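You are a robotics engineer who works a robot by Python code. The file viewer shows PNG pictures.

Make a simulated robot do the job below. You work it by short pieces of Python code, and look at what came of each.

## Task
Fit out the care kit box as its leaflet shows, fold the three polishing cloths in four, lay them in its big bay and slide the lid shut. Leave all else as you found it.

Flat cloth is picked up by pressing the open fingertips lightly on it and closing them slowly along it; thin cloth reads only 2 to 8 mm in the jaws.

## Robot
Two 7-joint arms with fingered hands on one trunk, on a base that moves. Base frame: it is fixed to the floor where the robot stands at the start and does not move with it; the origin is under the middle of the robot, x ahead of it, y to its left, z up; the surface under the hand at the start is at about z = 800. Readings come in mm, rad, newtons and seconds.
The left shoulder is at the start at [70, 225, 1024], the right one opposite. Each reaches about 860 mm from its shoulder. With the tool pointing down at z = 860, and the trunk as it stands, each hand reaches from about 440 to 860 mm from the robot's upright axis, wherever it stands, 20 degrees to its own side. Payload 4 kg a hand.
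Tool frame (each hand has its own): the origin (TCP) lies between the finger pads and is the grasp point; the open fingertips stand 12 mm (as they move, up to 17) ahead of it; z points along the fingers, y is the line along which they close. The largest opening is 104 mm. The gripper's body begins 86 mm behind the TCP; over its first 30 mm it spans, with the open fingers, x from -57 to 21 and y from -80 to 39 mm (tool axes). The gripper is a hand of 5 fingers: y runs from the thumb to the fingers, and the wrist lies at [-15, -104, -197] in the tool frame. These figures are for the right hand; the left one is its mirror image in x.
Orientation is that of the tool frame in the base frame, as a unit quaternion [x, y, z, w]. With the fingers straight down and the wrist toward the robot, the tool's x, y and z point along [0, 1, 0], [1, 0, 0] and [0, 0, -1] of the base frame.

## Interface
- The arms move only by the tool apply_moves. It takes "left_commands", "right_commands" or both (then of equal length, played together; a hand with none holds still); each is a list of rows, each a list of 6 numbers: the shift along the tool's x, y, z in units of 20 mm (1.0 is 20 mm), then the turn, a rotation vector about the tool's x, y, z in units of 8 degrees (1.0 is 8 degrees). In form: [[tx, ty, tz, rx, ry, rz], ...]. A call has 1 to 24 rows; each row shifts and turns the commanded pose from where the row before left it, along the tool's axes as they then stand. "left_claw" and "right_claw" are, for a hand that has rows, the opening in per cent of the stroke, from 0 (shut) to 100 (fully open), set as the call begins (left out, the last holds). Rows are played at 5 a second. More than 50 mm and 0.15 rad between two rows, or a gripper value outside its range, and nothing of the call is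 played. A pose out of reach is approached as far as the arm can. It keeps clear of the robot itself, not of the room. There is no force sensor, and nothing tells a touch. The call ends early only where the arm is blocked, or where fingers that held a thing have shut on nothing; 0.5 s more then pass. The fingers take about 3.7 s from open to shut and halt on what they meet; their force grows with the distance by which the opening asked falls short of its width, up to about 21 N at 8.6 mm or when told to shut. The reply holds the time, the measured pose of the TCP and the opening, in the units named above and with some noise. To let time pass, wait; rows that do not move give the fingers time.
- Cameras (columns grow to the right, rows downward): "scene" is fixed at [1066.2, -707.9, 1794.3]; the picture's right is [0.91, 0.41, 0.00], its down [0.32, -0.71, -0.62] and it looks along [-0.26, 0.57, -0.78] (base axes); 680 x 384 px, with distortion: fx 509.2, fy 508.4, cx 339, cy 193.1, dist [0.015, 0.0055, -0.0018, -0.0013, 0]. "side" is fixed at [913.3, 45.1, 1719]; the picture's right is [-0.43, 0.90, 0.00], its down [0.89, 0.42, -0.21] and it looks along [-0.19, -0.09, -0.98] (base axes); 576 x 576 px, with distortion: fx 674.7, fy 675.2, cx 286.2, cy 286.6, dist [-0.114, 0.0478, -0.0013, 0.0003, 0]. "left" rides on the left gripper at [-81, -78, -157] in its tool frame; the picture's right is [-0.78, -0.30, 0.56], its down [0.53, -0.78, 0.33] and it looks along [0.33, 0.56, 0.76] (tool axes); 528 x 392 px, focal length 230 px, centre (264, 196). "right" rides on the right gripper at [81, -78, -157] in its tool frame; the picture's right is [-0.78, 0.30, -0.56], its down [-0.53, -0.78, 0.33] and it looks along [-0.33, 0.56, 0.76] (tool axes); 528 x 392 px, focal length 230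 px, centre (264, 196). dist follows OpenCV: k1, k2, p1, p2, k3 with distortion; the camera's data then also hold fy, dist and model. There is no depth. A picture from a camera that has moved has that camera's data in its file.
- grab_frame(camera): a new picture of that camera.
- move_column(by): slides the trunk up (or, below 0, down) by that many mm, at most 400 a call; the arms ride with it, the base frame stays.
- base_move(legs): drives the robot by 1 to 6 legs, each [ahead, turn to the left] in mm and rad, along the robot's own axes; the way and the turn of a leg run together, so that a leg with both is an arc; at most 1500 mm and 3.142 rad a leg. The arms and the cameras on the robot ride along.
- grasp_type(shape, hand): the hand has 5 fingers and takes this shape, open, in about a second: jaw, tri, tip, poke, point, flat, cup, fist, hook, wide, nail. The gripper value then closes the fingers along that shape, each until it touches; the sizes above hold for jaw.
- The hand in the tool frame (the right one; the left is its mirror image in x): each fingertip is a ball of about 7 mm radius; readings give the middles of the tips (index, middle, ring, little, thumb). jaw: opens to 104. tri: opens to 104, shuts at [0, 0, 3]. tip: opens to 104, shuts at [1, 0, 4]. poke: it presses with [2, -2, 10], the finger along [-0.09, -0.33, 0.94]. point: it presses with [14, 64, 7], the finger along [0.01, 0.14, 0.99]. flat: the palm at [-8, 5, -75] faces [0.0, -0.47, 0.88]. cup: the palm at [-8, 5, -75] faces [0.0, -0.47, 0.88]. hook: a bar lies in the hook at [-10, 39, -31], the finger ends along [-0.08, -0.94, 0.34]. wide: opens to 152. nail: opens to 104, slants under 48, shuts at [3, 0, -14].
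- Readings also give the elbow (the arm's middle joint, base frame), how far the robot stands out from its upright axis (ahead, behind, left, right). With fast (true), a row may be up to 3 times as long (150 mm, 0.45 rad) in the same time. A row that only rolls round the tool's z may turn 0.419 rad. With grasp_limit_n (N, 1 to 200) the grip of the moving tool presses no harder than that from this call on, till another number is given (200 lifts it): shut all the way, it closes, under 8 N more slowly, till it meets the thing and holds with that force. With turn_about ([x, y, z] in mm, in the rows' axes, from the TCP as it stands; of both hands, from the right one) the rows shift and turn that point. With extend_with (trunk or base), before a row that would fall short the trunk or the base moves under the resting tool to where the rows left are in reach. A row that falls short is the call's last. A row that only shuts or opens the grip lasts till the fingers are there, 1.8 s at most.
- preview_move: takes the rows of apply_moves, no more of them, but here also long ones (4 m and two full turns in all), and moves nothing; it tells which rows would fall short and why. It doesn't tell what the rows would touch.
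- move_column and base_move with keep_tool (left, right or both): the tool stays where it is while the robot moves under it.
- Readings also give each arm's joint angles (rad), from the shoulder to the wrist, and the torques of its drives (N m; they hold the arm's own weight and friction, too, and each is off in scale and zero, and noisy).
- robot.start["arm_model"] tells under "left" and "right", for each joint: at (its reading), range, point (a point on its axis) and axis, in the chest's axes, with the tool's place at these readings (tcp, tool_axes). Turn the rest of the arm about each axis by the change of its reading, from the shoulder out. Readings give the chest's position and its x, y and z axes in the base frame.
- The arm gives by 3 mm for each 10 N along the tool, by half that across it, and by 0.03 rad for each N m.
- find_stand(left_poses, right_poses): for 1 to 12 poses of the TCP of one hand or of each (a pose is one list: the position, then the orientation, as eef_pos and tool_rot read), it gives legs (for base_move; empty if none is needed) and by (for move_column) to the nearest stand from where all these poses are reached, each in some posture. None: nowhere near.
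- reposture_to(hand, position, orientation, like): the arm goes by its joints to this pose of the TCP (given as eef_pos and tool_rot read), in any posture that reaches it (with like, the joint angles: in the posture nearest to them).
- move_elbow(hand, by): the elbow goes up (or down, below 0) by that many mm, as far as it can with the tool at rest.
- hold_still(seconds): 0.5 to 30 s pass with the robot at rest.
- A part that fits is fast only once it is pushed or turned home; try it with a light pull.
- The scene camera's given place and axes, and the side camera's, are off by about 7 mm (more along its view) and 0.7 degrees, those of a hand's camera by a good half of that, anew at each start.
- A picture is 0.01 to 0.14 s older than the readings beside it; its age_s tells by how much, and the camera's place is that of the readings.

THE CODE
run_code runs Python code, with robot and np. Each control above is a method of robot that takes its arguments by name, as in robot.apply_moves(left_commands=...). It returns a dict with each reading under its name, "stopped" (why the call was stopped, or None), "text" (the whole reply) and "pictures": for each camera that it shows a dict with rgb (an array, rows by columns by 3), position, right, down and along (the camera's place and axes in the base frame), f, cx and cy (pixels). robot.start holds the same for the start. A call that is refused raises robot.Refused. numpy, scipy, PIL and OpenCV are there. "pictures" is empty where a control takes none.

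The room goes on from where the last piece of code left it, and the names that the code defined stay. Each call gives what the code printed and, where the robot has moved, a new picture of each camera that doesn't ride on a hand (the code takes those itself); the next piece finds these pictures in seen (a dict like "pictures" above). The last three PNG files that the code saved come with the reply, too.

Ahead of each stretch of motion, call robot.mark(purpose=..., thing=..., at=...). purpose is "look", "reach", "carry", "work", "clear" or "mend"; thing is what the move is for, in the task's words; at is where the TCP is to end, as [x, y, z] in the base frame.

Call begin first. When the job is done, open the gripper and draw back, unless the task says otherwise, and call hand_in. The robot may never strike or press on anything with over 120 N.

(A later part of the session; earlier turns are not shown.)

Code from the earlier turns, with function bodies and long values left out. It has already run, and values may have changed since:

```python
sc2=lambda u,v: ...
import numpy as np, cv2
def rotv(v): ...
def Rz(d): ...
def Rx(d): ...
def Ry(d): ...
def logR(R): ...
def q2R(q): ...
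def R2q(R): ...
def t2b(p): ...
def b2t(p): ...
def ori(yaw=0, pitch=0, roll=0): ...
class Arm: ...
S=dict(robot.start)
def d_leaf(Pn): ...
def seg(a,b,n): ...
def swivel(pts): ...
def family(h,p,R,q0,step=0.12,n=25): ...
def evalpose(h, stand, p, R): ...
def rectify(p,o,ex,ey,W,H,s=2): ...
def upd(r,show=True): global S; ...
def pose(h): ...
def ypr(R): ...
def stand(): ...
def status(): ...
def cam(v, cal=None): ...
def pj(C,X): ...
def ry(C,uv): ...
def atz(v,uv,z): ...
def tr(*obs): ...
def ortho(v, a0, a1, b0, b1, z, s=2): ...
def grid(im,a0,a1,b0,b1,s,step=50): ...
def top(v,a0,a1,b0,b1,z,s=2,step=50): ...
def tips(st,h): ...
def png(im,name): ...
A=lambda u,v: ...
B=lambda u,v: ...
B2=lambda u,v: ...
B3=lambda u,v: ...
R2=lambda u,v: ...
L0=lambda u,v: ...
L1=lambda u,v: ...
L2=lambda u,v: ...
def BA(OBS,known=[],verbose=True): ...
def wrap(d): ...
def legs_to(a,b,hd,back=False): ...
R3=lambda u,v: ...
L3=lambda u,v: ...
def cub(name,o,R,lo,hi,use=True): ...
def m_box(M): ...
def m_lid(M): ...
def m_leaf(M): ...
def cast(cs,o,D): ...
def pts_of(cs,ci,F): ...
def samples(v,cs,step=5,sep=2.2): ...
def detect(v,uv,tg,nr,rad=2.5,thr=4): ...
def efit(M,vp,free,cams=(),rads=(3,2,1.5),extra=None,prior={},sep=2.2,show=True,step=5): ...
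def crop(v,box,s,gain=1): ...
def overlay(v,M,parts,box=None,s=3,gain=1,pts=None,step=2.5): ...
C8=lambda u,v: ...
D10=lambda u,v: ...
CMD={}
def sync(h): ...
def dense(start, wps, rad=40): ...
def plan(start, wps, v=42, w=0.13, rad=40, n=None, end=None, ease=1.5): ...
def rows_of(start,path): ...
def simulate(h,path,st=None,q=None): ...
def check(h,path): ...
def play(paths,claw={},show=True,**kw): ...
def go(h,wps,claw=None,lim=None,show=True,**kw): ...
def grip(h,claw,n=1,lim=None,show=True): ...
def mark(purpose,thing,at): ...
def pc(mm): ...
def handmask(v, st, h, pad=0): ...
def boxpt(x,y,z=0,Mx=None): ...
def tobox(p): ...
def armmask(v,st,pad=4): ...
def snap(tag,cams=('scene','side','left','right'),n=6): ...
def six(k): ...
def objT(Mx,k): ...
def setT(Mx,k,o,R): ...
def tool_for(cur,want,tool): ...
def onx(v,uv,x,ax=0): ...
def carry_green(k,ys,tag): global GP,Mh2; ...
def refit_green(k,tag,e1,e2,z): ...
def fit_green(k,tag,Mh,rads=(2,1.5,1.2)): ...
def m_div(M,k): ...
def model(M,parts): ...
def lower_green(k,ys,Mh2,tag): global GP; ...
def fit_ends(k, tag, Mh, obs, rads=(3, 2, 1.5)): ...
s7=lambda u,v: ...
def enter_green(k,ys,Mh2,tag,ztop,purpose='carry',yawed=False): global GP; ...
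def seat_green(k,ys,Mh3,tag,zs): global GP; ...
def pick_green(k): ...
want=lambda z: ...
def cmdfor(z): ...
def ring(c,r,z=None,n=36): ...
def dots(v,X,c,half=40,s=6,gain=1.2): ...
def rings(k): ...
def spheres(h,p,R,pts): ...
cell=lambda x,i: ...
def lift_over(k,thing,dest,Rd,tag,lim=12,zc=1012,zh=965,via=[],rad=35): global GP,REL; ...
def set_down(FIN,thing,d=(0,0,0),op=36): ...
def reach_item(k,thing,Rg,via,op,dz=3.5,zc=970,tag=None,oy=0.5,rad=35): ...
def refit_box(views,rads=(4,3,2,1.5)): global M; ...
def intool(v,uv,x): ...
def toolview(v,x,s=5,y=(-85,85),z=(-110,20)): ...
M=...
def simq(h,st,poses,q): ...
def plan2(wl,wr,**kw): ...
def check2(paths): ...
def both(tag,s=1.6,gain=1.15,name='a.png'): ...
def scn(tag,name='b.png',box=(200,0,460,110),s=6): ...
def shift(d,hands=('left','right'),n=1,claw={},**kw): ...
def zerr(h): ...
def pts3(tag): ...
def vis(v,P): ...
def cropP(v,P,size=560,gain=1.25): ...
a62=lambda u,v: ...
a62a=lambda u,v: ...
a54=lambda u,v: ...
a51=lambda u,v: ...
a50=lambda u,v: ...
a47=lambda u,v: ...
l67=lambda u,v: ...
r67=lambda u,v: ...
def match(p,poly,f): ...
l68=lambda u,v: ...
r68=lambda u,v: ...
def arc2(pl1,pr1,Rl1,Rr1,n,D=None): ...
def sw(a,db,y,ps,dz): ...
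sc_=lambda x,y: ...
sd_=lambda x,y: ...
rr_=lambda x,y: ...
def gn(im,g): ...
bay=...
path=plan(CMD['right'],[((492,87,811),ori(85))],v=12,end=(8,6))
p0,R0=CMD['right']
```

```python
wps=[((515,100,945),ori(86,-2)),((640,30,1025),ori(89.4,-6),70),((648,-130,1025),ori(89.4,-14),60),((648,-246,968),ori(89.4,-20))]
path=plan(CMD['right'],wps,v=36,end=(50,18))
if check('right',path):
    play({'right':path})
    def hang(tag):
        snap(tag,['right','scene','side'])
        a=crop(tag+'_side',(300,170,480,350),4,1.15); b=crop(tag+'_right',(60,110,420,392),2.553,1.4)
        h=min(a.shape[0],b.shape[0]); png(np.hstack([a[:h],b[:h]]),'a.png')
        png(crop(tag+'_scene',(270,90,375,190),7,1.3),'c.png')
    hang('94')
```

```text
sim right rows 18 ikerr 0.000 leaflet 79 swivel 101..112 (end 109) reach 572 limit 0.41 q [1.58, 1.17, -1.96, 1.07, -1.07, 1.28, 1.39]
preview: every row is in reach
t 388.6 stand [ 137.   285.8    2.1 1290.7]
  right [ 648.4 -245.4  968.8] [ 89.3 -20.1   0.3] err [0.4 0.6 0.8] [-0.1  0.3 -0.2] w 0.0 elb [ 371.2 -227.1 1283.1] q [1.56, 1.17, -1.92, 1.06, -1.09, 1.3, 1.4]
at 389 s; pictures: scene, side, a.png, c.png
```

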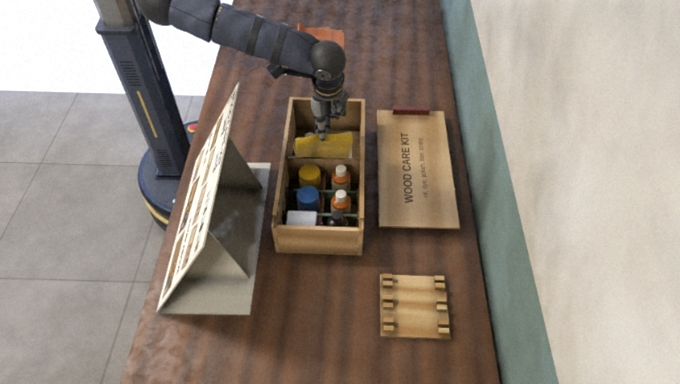

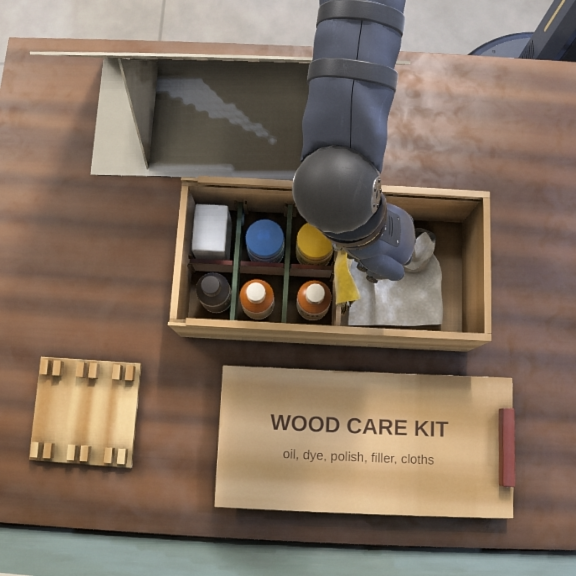

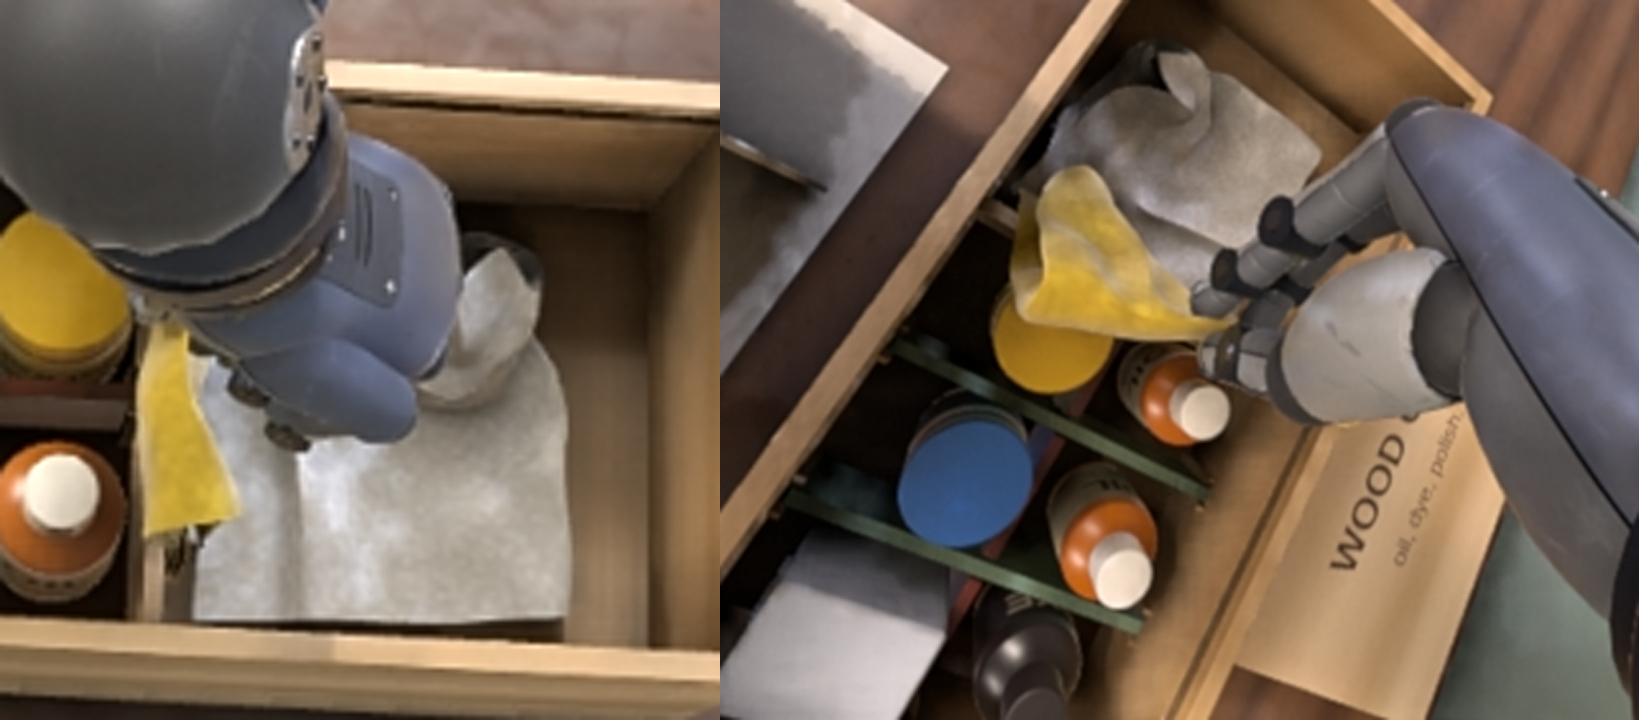

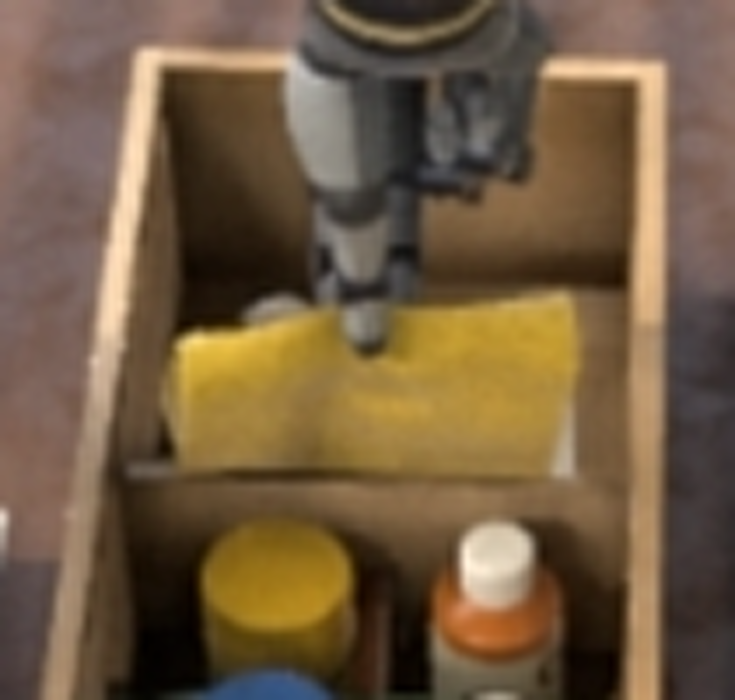

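```python
nxt=plan(CMD['right'],[((650,-214,944),ori(89.4,-17)),((653,-160,894),ori(89.4,-7)),((654,-128,852),ori(89.4,5))],v=16)
if check('right',nxt):
    play({'right':nxt})
    bay('95',z=825)
```

```text
sim right rows 12 ikerr 0.000 leaflet 39 swivel 108..115 (end 115) reach 605 limit 0.64 q [1.14, 0.96, -1.77, 0.8, -0.58, 1.25, 1.08]
preview: every row is in reach
t 392.2 stand [ 137.1  285.7    2.1 1290.7]
  right [ 654.2 -126.5  853.6] [89.3  5.2  0.3] err [0.2 1.5 1.6] [ 0.2  0.3 -0.1] w 0.0 elb [ 408.9 -188.6 1200. ] q [1.13, 0.96, -1.74, 0.8, -0.6, 1.26, 1.09]
at 392 s; pictures: scene, side, a.png, b.png
```

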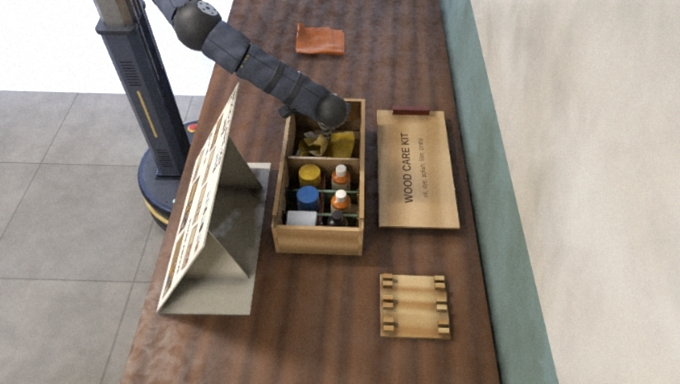

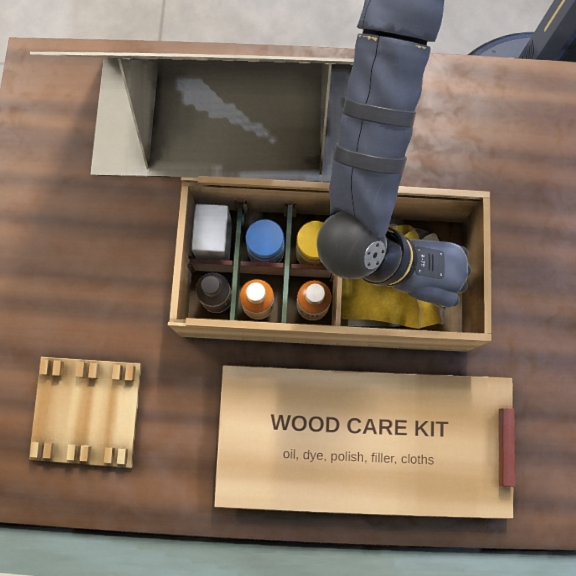

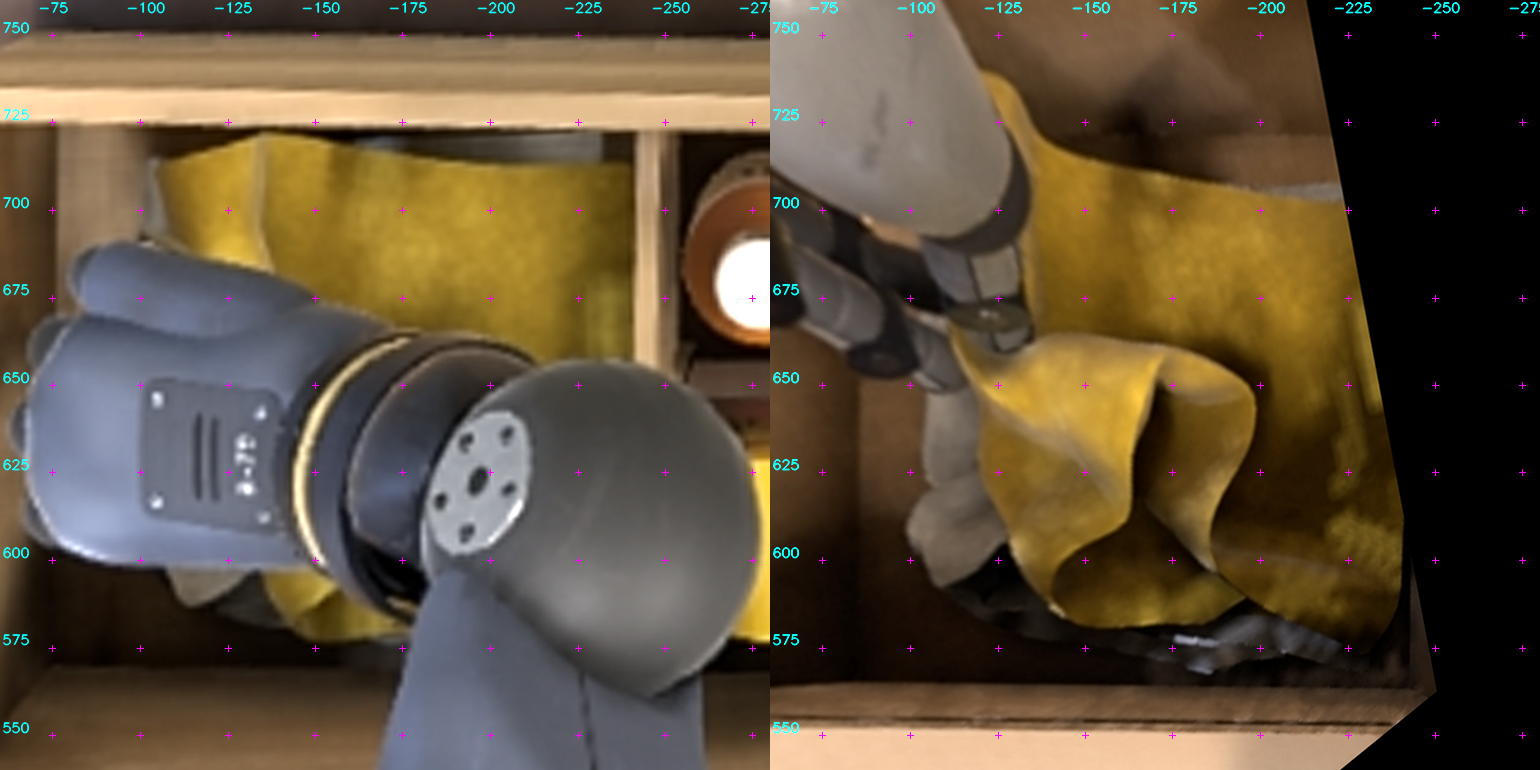

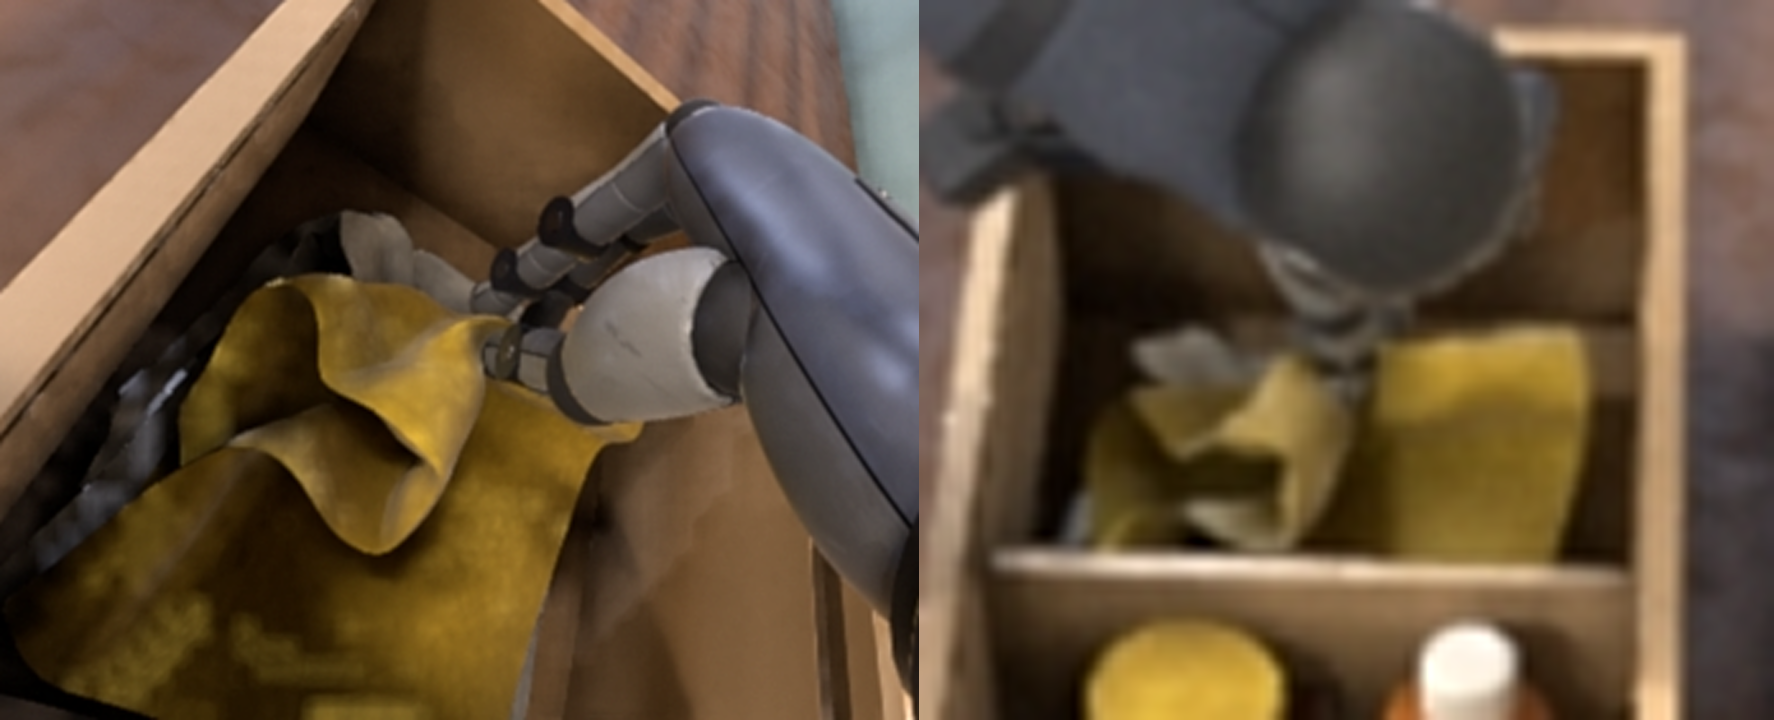

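```python
nxt=plan(CMD['right'],[((655,-120,884),ori(76,5),10),((655,-113,882),ori(64,5))],v=10,w=0.09)
if check('right',nxt):
    play({'right':nxt})
    bay('96',z=825)
```

```text
sim right rows 7 ikerr 0.000 leaflet 37 swivel 112..114 (end 113) reach 601 limit 0.77 q [1.19, 1.2, -1.77, 1.25, -0.61, 0.81, 1.52]
preview: every row is in reach
t 393.9 stand [ 137.   285.8    2.1 1290.8]
  right [ 655.6 -112.6  884. ] [64.1  4.8  0.3] err [0.6 0.4 2. ] [-0.1  0.3  0.1] w 0.0 elb [ 355.4 -231.3 1240. ] q [1.23, 1.19, -1.82, 1.25, -0.59, 0.81, 1.52]
at 394 s; pictures: scene, side, a.png, b.png
```

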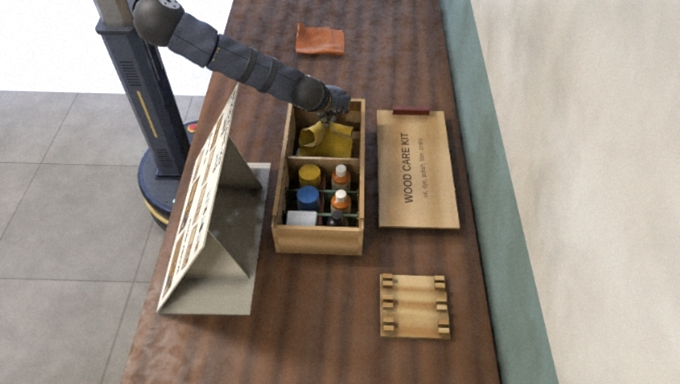

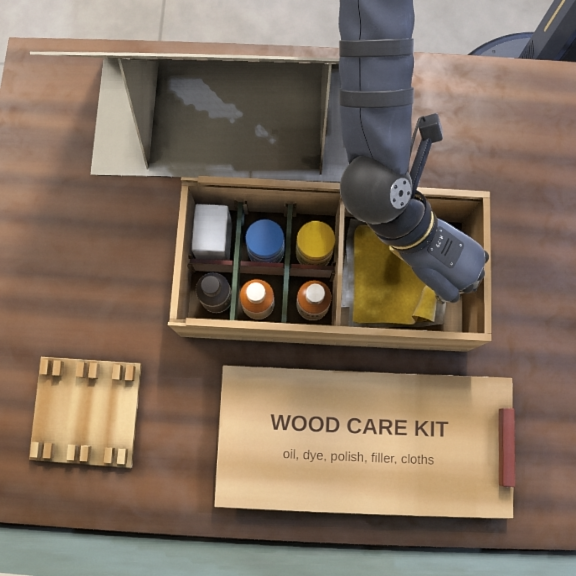

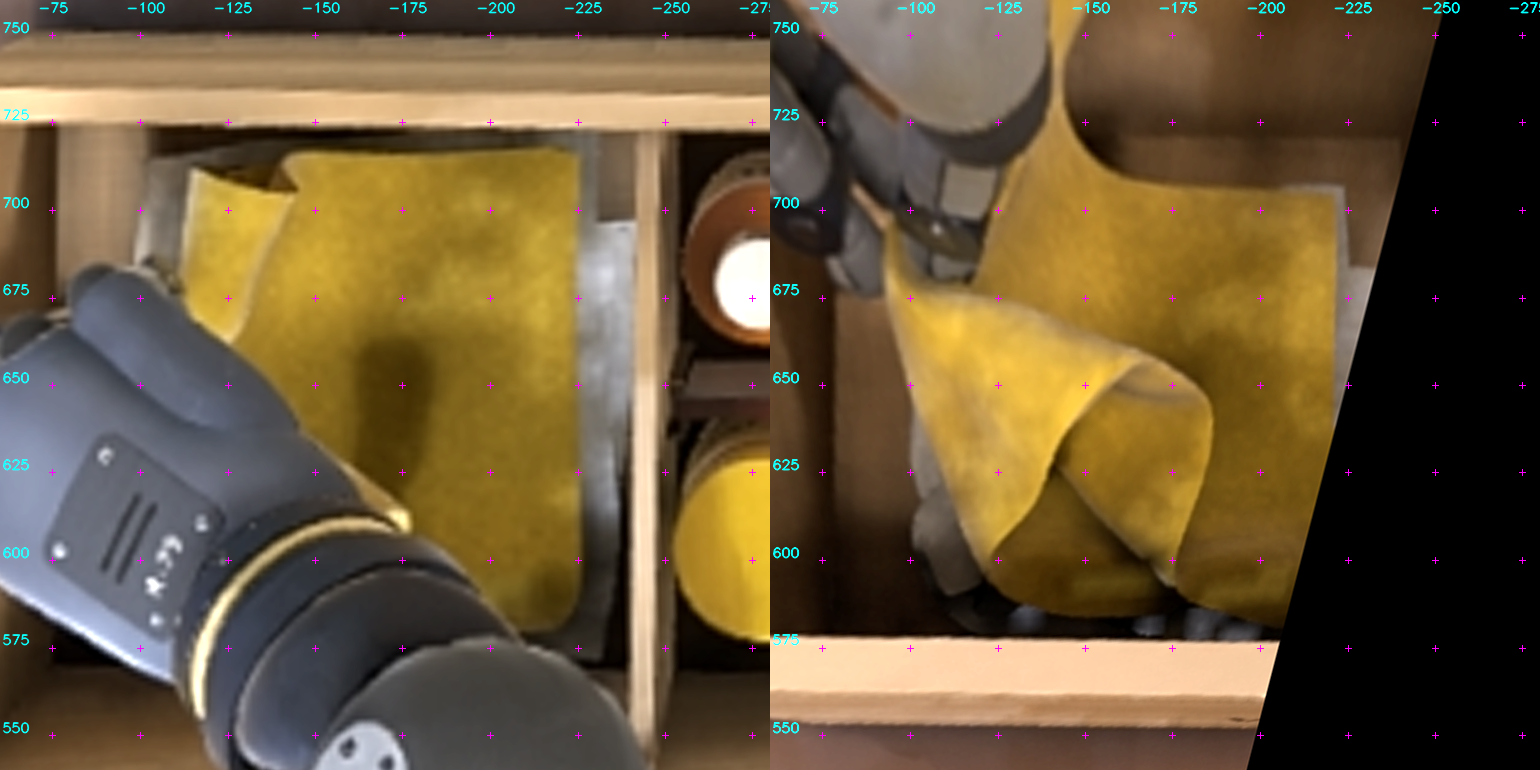

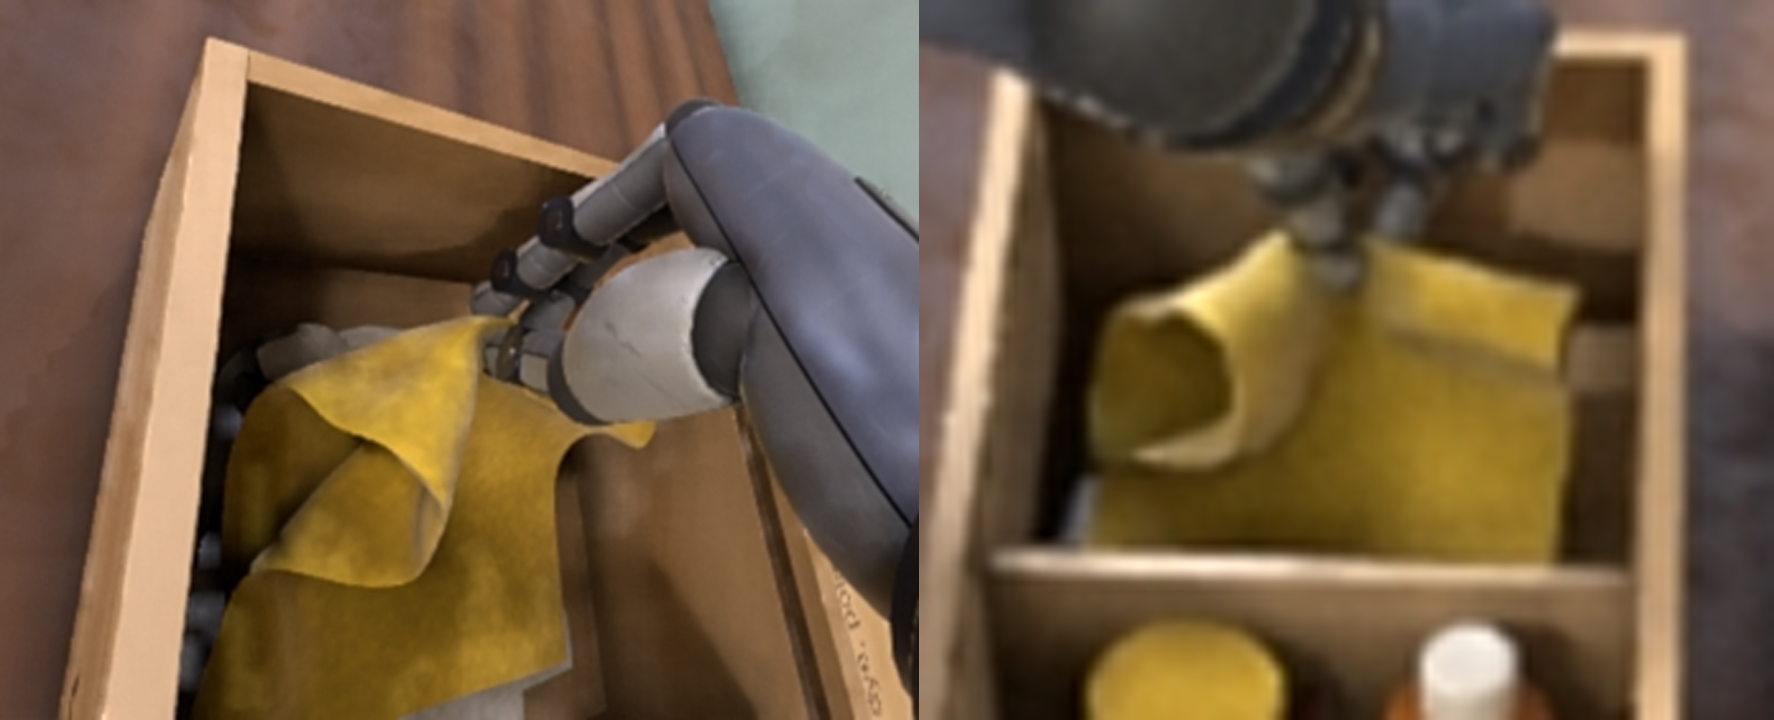

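```python
mark("clear","yellow polishing cloth",(650,-118,945))
p0,R0=CMD['right']
path=[(p0+[0,-1,0],R0),(p0+[0,-3,0],R0),(p0+[0,-4,0],R0)]+plan((p0+[0,-4,0],R0),[((652,-118,945),ori(60,2))],v=25)
play({'right':path},{'right':pc(18)})
bay('97',z=825)
```

```text
t 396.6 stand [ 137.3  285.8    2.1 1290.8]
  right [ 652.8 -116.9  946.5] [60.1  1.8  0.2] err [0.8 1.1 1.5] [-0.   0.3  0.1] w 19.0 elb [ 329.9 -245.7 1270. ] q [1.42, 1.3, -1.86, 1.43, -0.82, 0.82, 1.83]
at 397 s; pictures: scene, side, a.png, b.png
```

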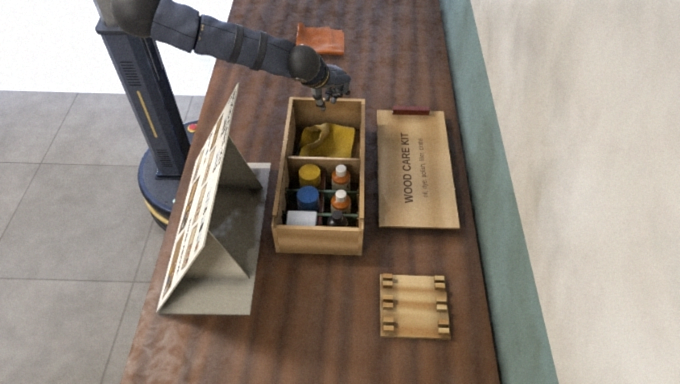

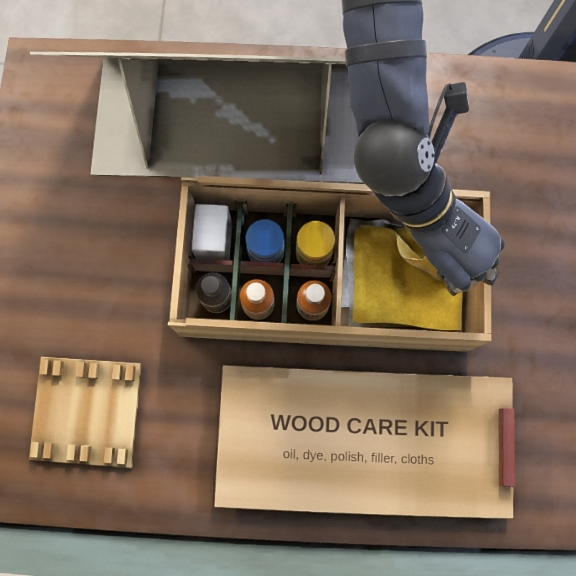

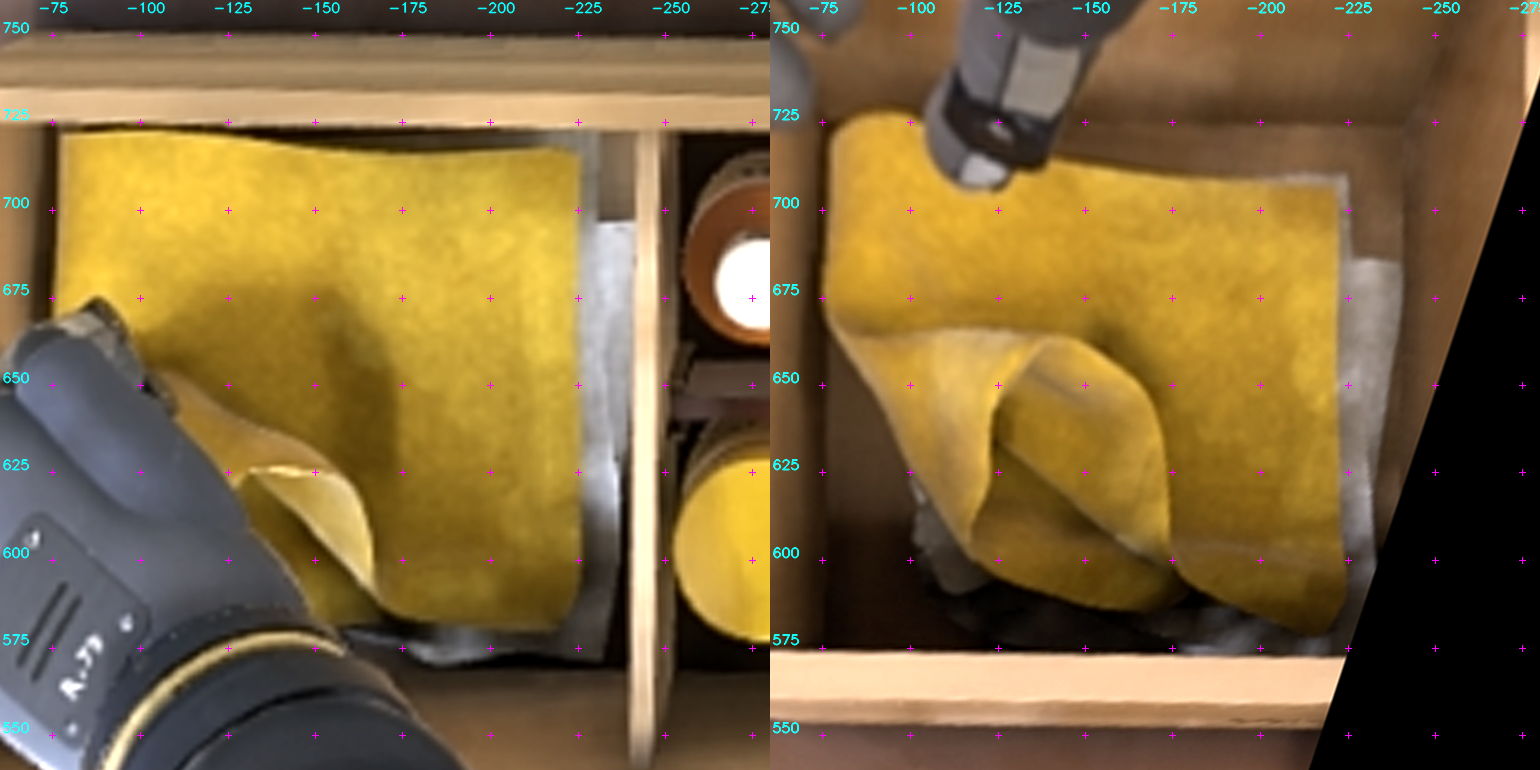

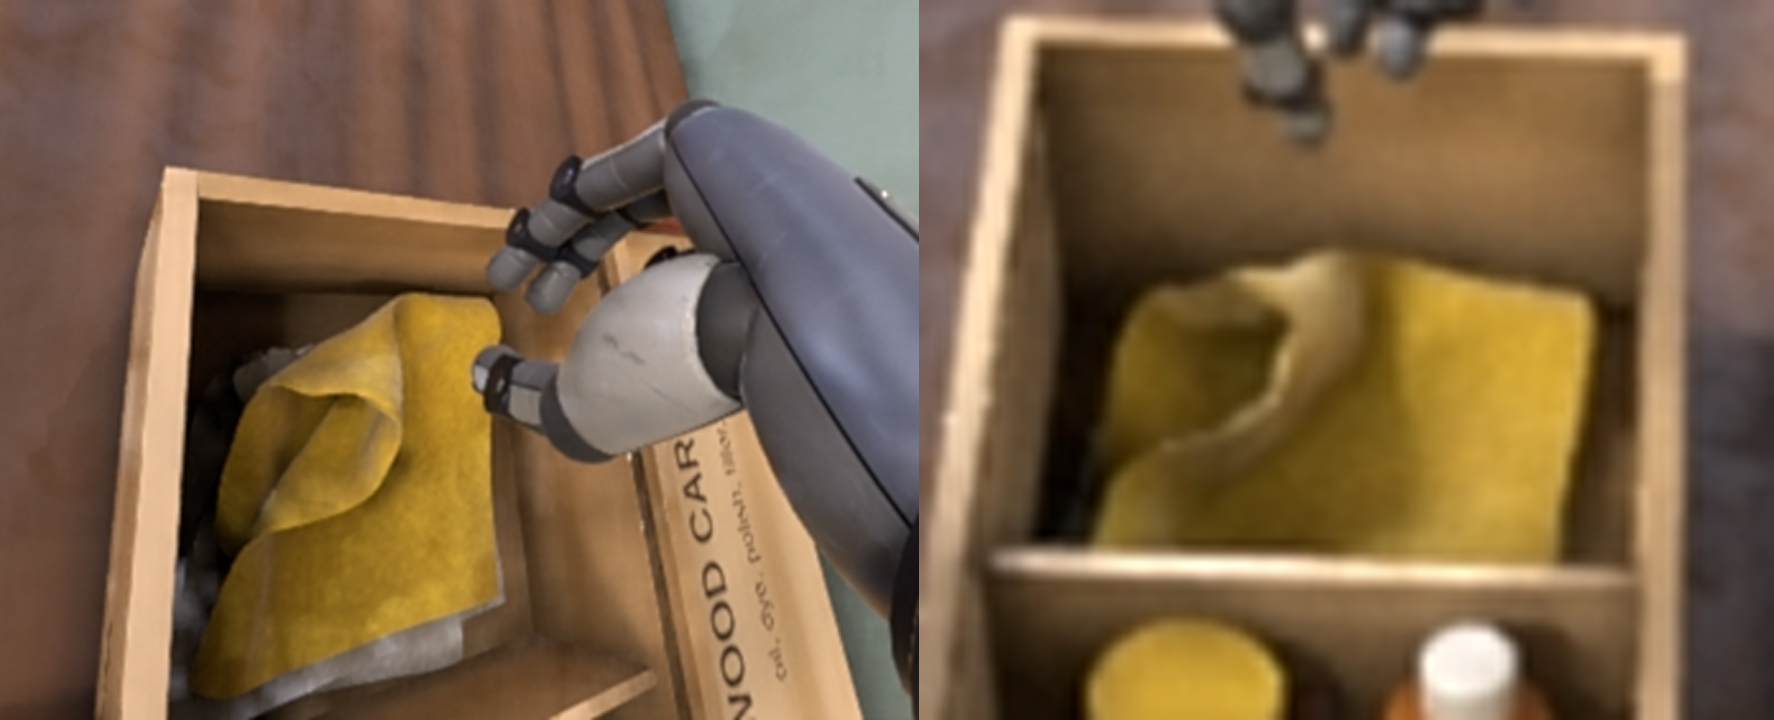

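```python
t1=tr(('97_side',pj(cam('97_side'),[[626,-140,825]])[0]),('97_right',(60+392/2.553,110+405/2.553)),('97_scene',(280+(1290-919)/9,95+325/9)))
print(t1)
for yw,pe in ((88,0),(88,6),(80,4)):
    wps=[((668,-176,915),ori(yw,-6),25),((668,-175,860),ori(yw,-6),15),((630,-148,858),ori(yw,0),20),((594,-124,851),ori(yw,pe))]
    path=plan(CMD['right'],wps,v=20)
    simulate('right',path)
```

```text
(array([ 639.4, -141.4,  870.6]), [7.5, 7.3, 0.5])
sim right rows 13 ikerr 0.000 leaflet 23 swivel 108..116 (end 116) reach 604 limit 0.72 q [1.18, 1.19, -1.83, 1.24, -0.72, 1.01, 1.23]
sim right rows 13 ikerr 0.000 leaflet 13 swivel 108..117 (end 117) reach 604 limit 0.72 q [1.11, 1.17, -1.78, 1.14, -0.59, 1.1, 1.11]
sim right rows 12 ikerr 0.000 leaflet 8 swivel 108..117 (end 117) reach 594 limit 0.71 q [1.12, 1.22, -1.79, 1.24, -0.6, 0.95, 1.23]
at 397 s; pictures: none, as the robot has not moved
```

```python
wps=[((668,-176,915),ori(88,-8),25),((668,-175,860),ori(90,-8),15),((630,-150,858),ori(92,-8),20),((595,-132,850),ori(94,-7))]
path=plan(CMD['right'],wps,v=20)
q=simulate('right',path)
mark("mend","yellow polishing cloth",(595,-132,850))
if check('right',path):
    play({'right':path},{'right':pc(3)})
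    bay('98',z=825)
```

```text
sim right rows 13 ikerr 0.000 leaflet 32 swivel 108..116 (end 116) reach 599 limit 0.67 q [1.25, 1.17, -1.89, 1.28, -0.88, 1.0, 1.28]
sim right rows 13 ikerr 0.000 leaflet 32 swivel 108..116 (end 116) reach 599 limit 0.67 q [1.25, 1.17, -1.89, 1.28, -0.88, 1.0, 1.28]
preview: every row is in reach
t 399.7 stand [ 137.4  285.8    2.1 1291.3]
  right [ 595.6 -130.6  851.5] [94.2 -7.   0.3] err [0.6 1.4 1.5] [-0.   0.3  0.1] w 3.1 elb [ 364.5 -227.6 1241. ] q [1.26, 1.16, -1.9, 1.28, -0.88, 1.0, 1.29]
at 400 s; pictures: scene, side, a.png, b.png
```

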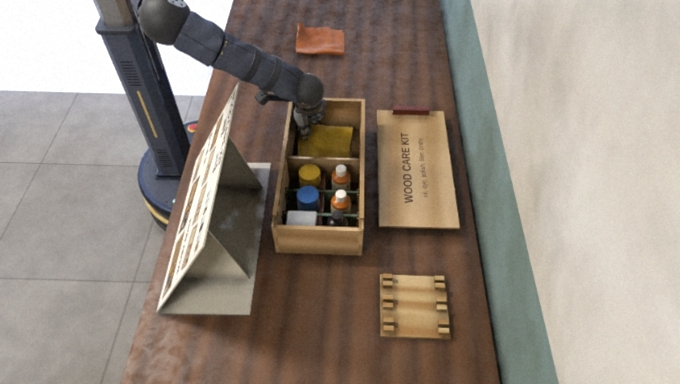

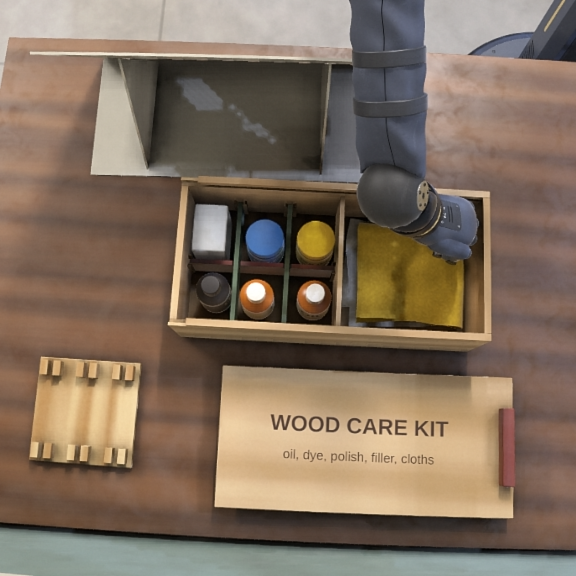

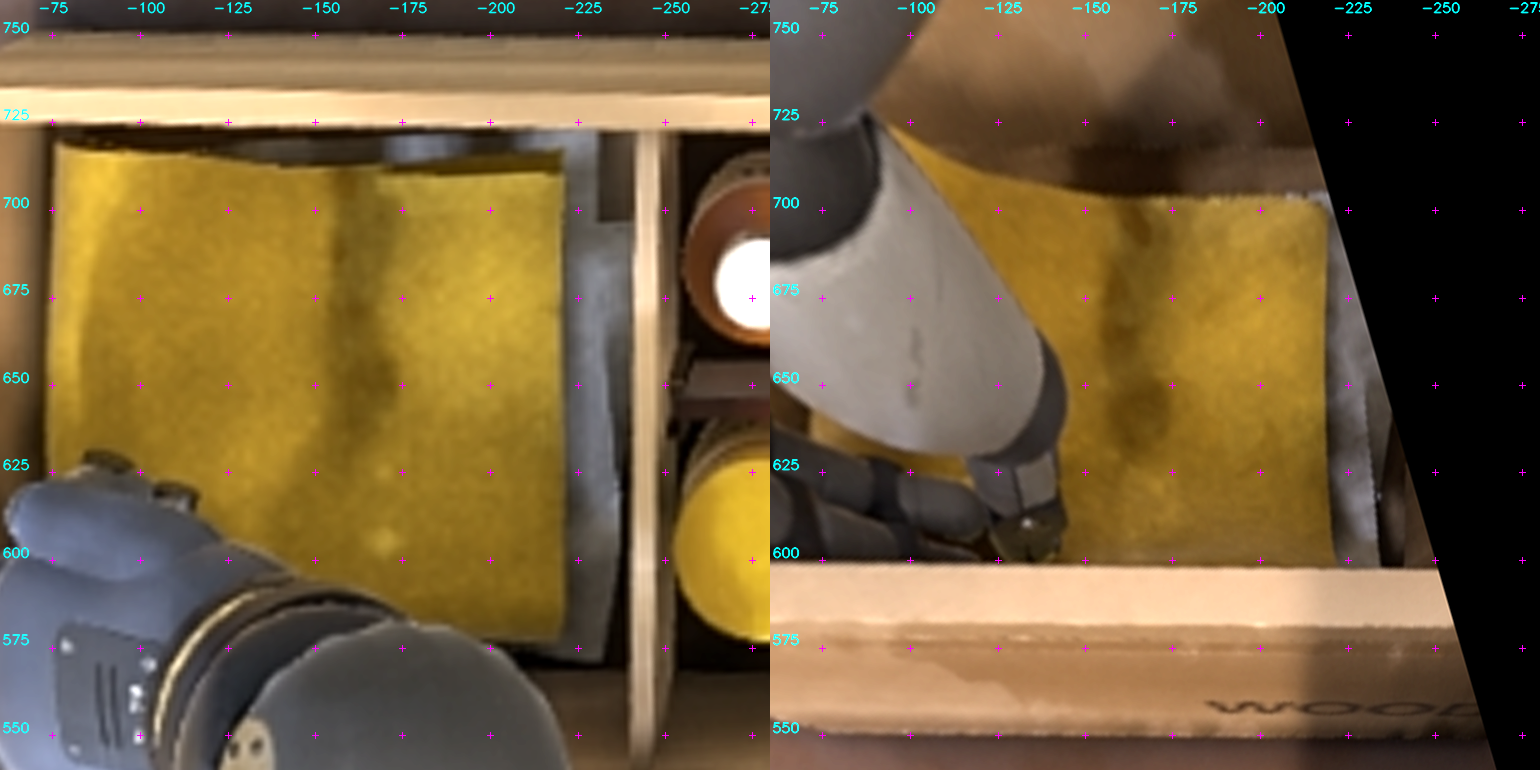

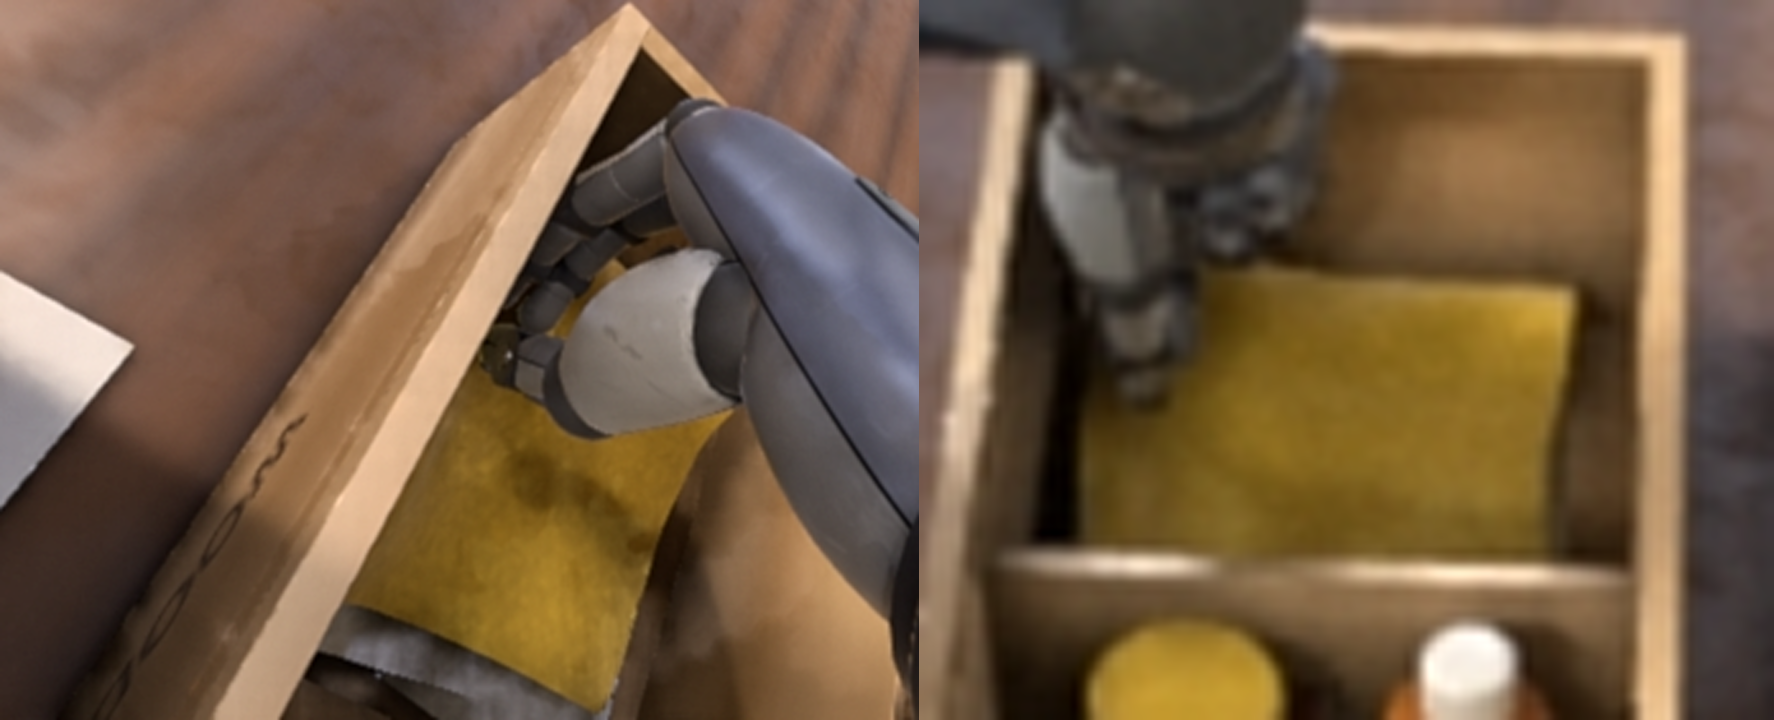

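```python
snap('98',['left'])
a=gn(top('98_left',515,715,235,435,806,s=3,step=25),1.1); b=gn(top('98_scene',515,715,235,435,806,s=3,step=25),1.1); c=gn(top('87_right',515,715,235,435,806,s=3,step=25),1.1)
png(np.hstack([a,b,c]),'a.png')
```

```text
at 400 s; pictures: a.png
```

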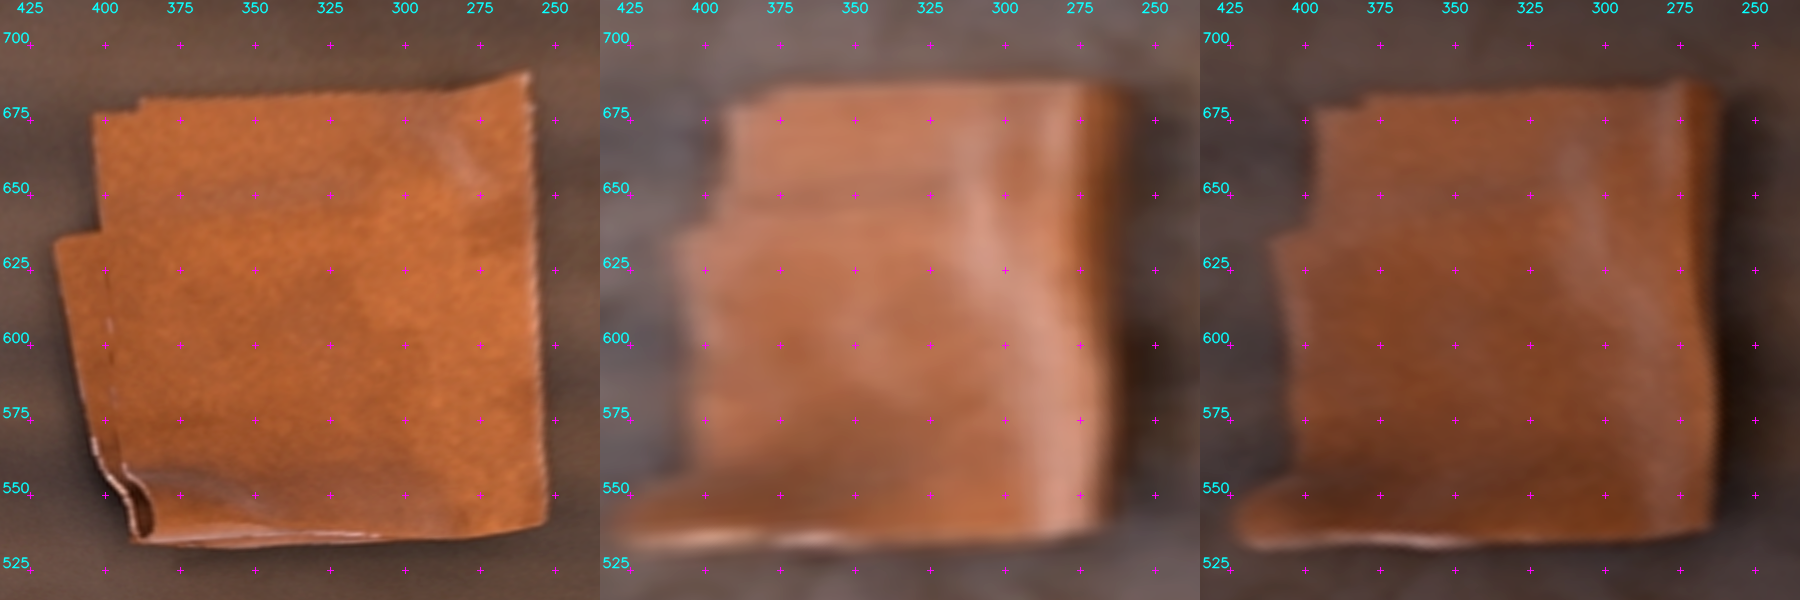

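```python
mark("clear","yellow polishing cloth",(598,-132,965))
full=plan(CMD['right'],[((598,-136,975),ori(92,-5),25),((606,150,960),ori(90,0),80),((606,270,880),ori(90,0),30),((606,270,811),ori(90))],v=42,end=(22,9))
print([np.round(p[0]).tolist() for p in full])
if check('right',full):
    play({'right':full[:5]},{'right':pc(3)},show=False)
    mark("reach","orange polishing cloth",(606,270,811))
    play({'right':full[5:]},{'right':pc(33)})
    print(tips(S,'right'))
    snap('99',['left','right']); both('99',name='c.png')
    bay('99',z=825)
```

```text
[[595.0, -132.0, 863.0], [596.0, -134.0, 899.0], [597.0, -135.0, 939.0], [598.0, -122.0, 973.0], [600.0, -82.0, 972.0], [601.0, -42.0, 970.0], [602.0, -2.0, 968.0], [603.0, 39.0, 966.0], [604.0, 79.0, 964.0], [605.0, 118.0, 958.0], [606.0, 157.0, 947.0], [606.0, 193.0, 930.0], [606.0, 227.0, 909.0], [606.0, 259.0, 884.0], [606.0, 270.0, 857.0], [606.0, 270.0, 840.0], [606.0, 270.0, 830.0], [606.0, 270.0, 821.0], [606.0, 270.0, 814.0], [606.0, 270.0, 811.0]]
sim right rows 20 ikerr 0.000 leaflet 23 swivel 103..115 (end 104) reach 533 limit 0.57 q [1.22, 0.48, -1.97, 1.45, -1.29, 0.46, 2.28]
preview: every row is in reach
t 404.6 stand [ 136.6  286.     2.1 1292.1]
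  right [606.8 271.4 814.8] [90.   0.3  0.3] err [0.8 1.4 3.8] [ 0.3  0.3 -0. ] w 31.8 elb [ 498.9  -63.6 1181. ] q [1.22, 0.48, -1.95, 1.45, -1.28, 0.48, 2.27]
[[597.8 293.9 810.3]
 [615.6 294.9 811.6]
 [632.4 264.3 869.1]
 [644.6 263.3 875.7]
 [607.  247.5 811.8]]
at 405 s; pictures: scene, side, c.png, a.png, b.png
```

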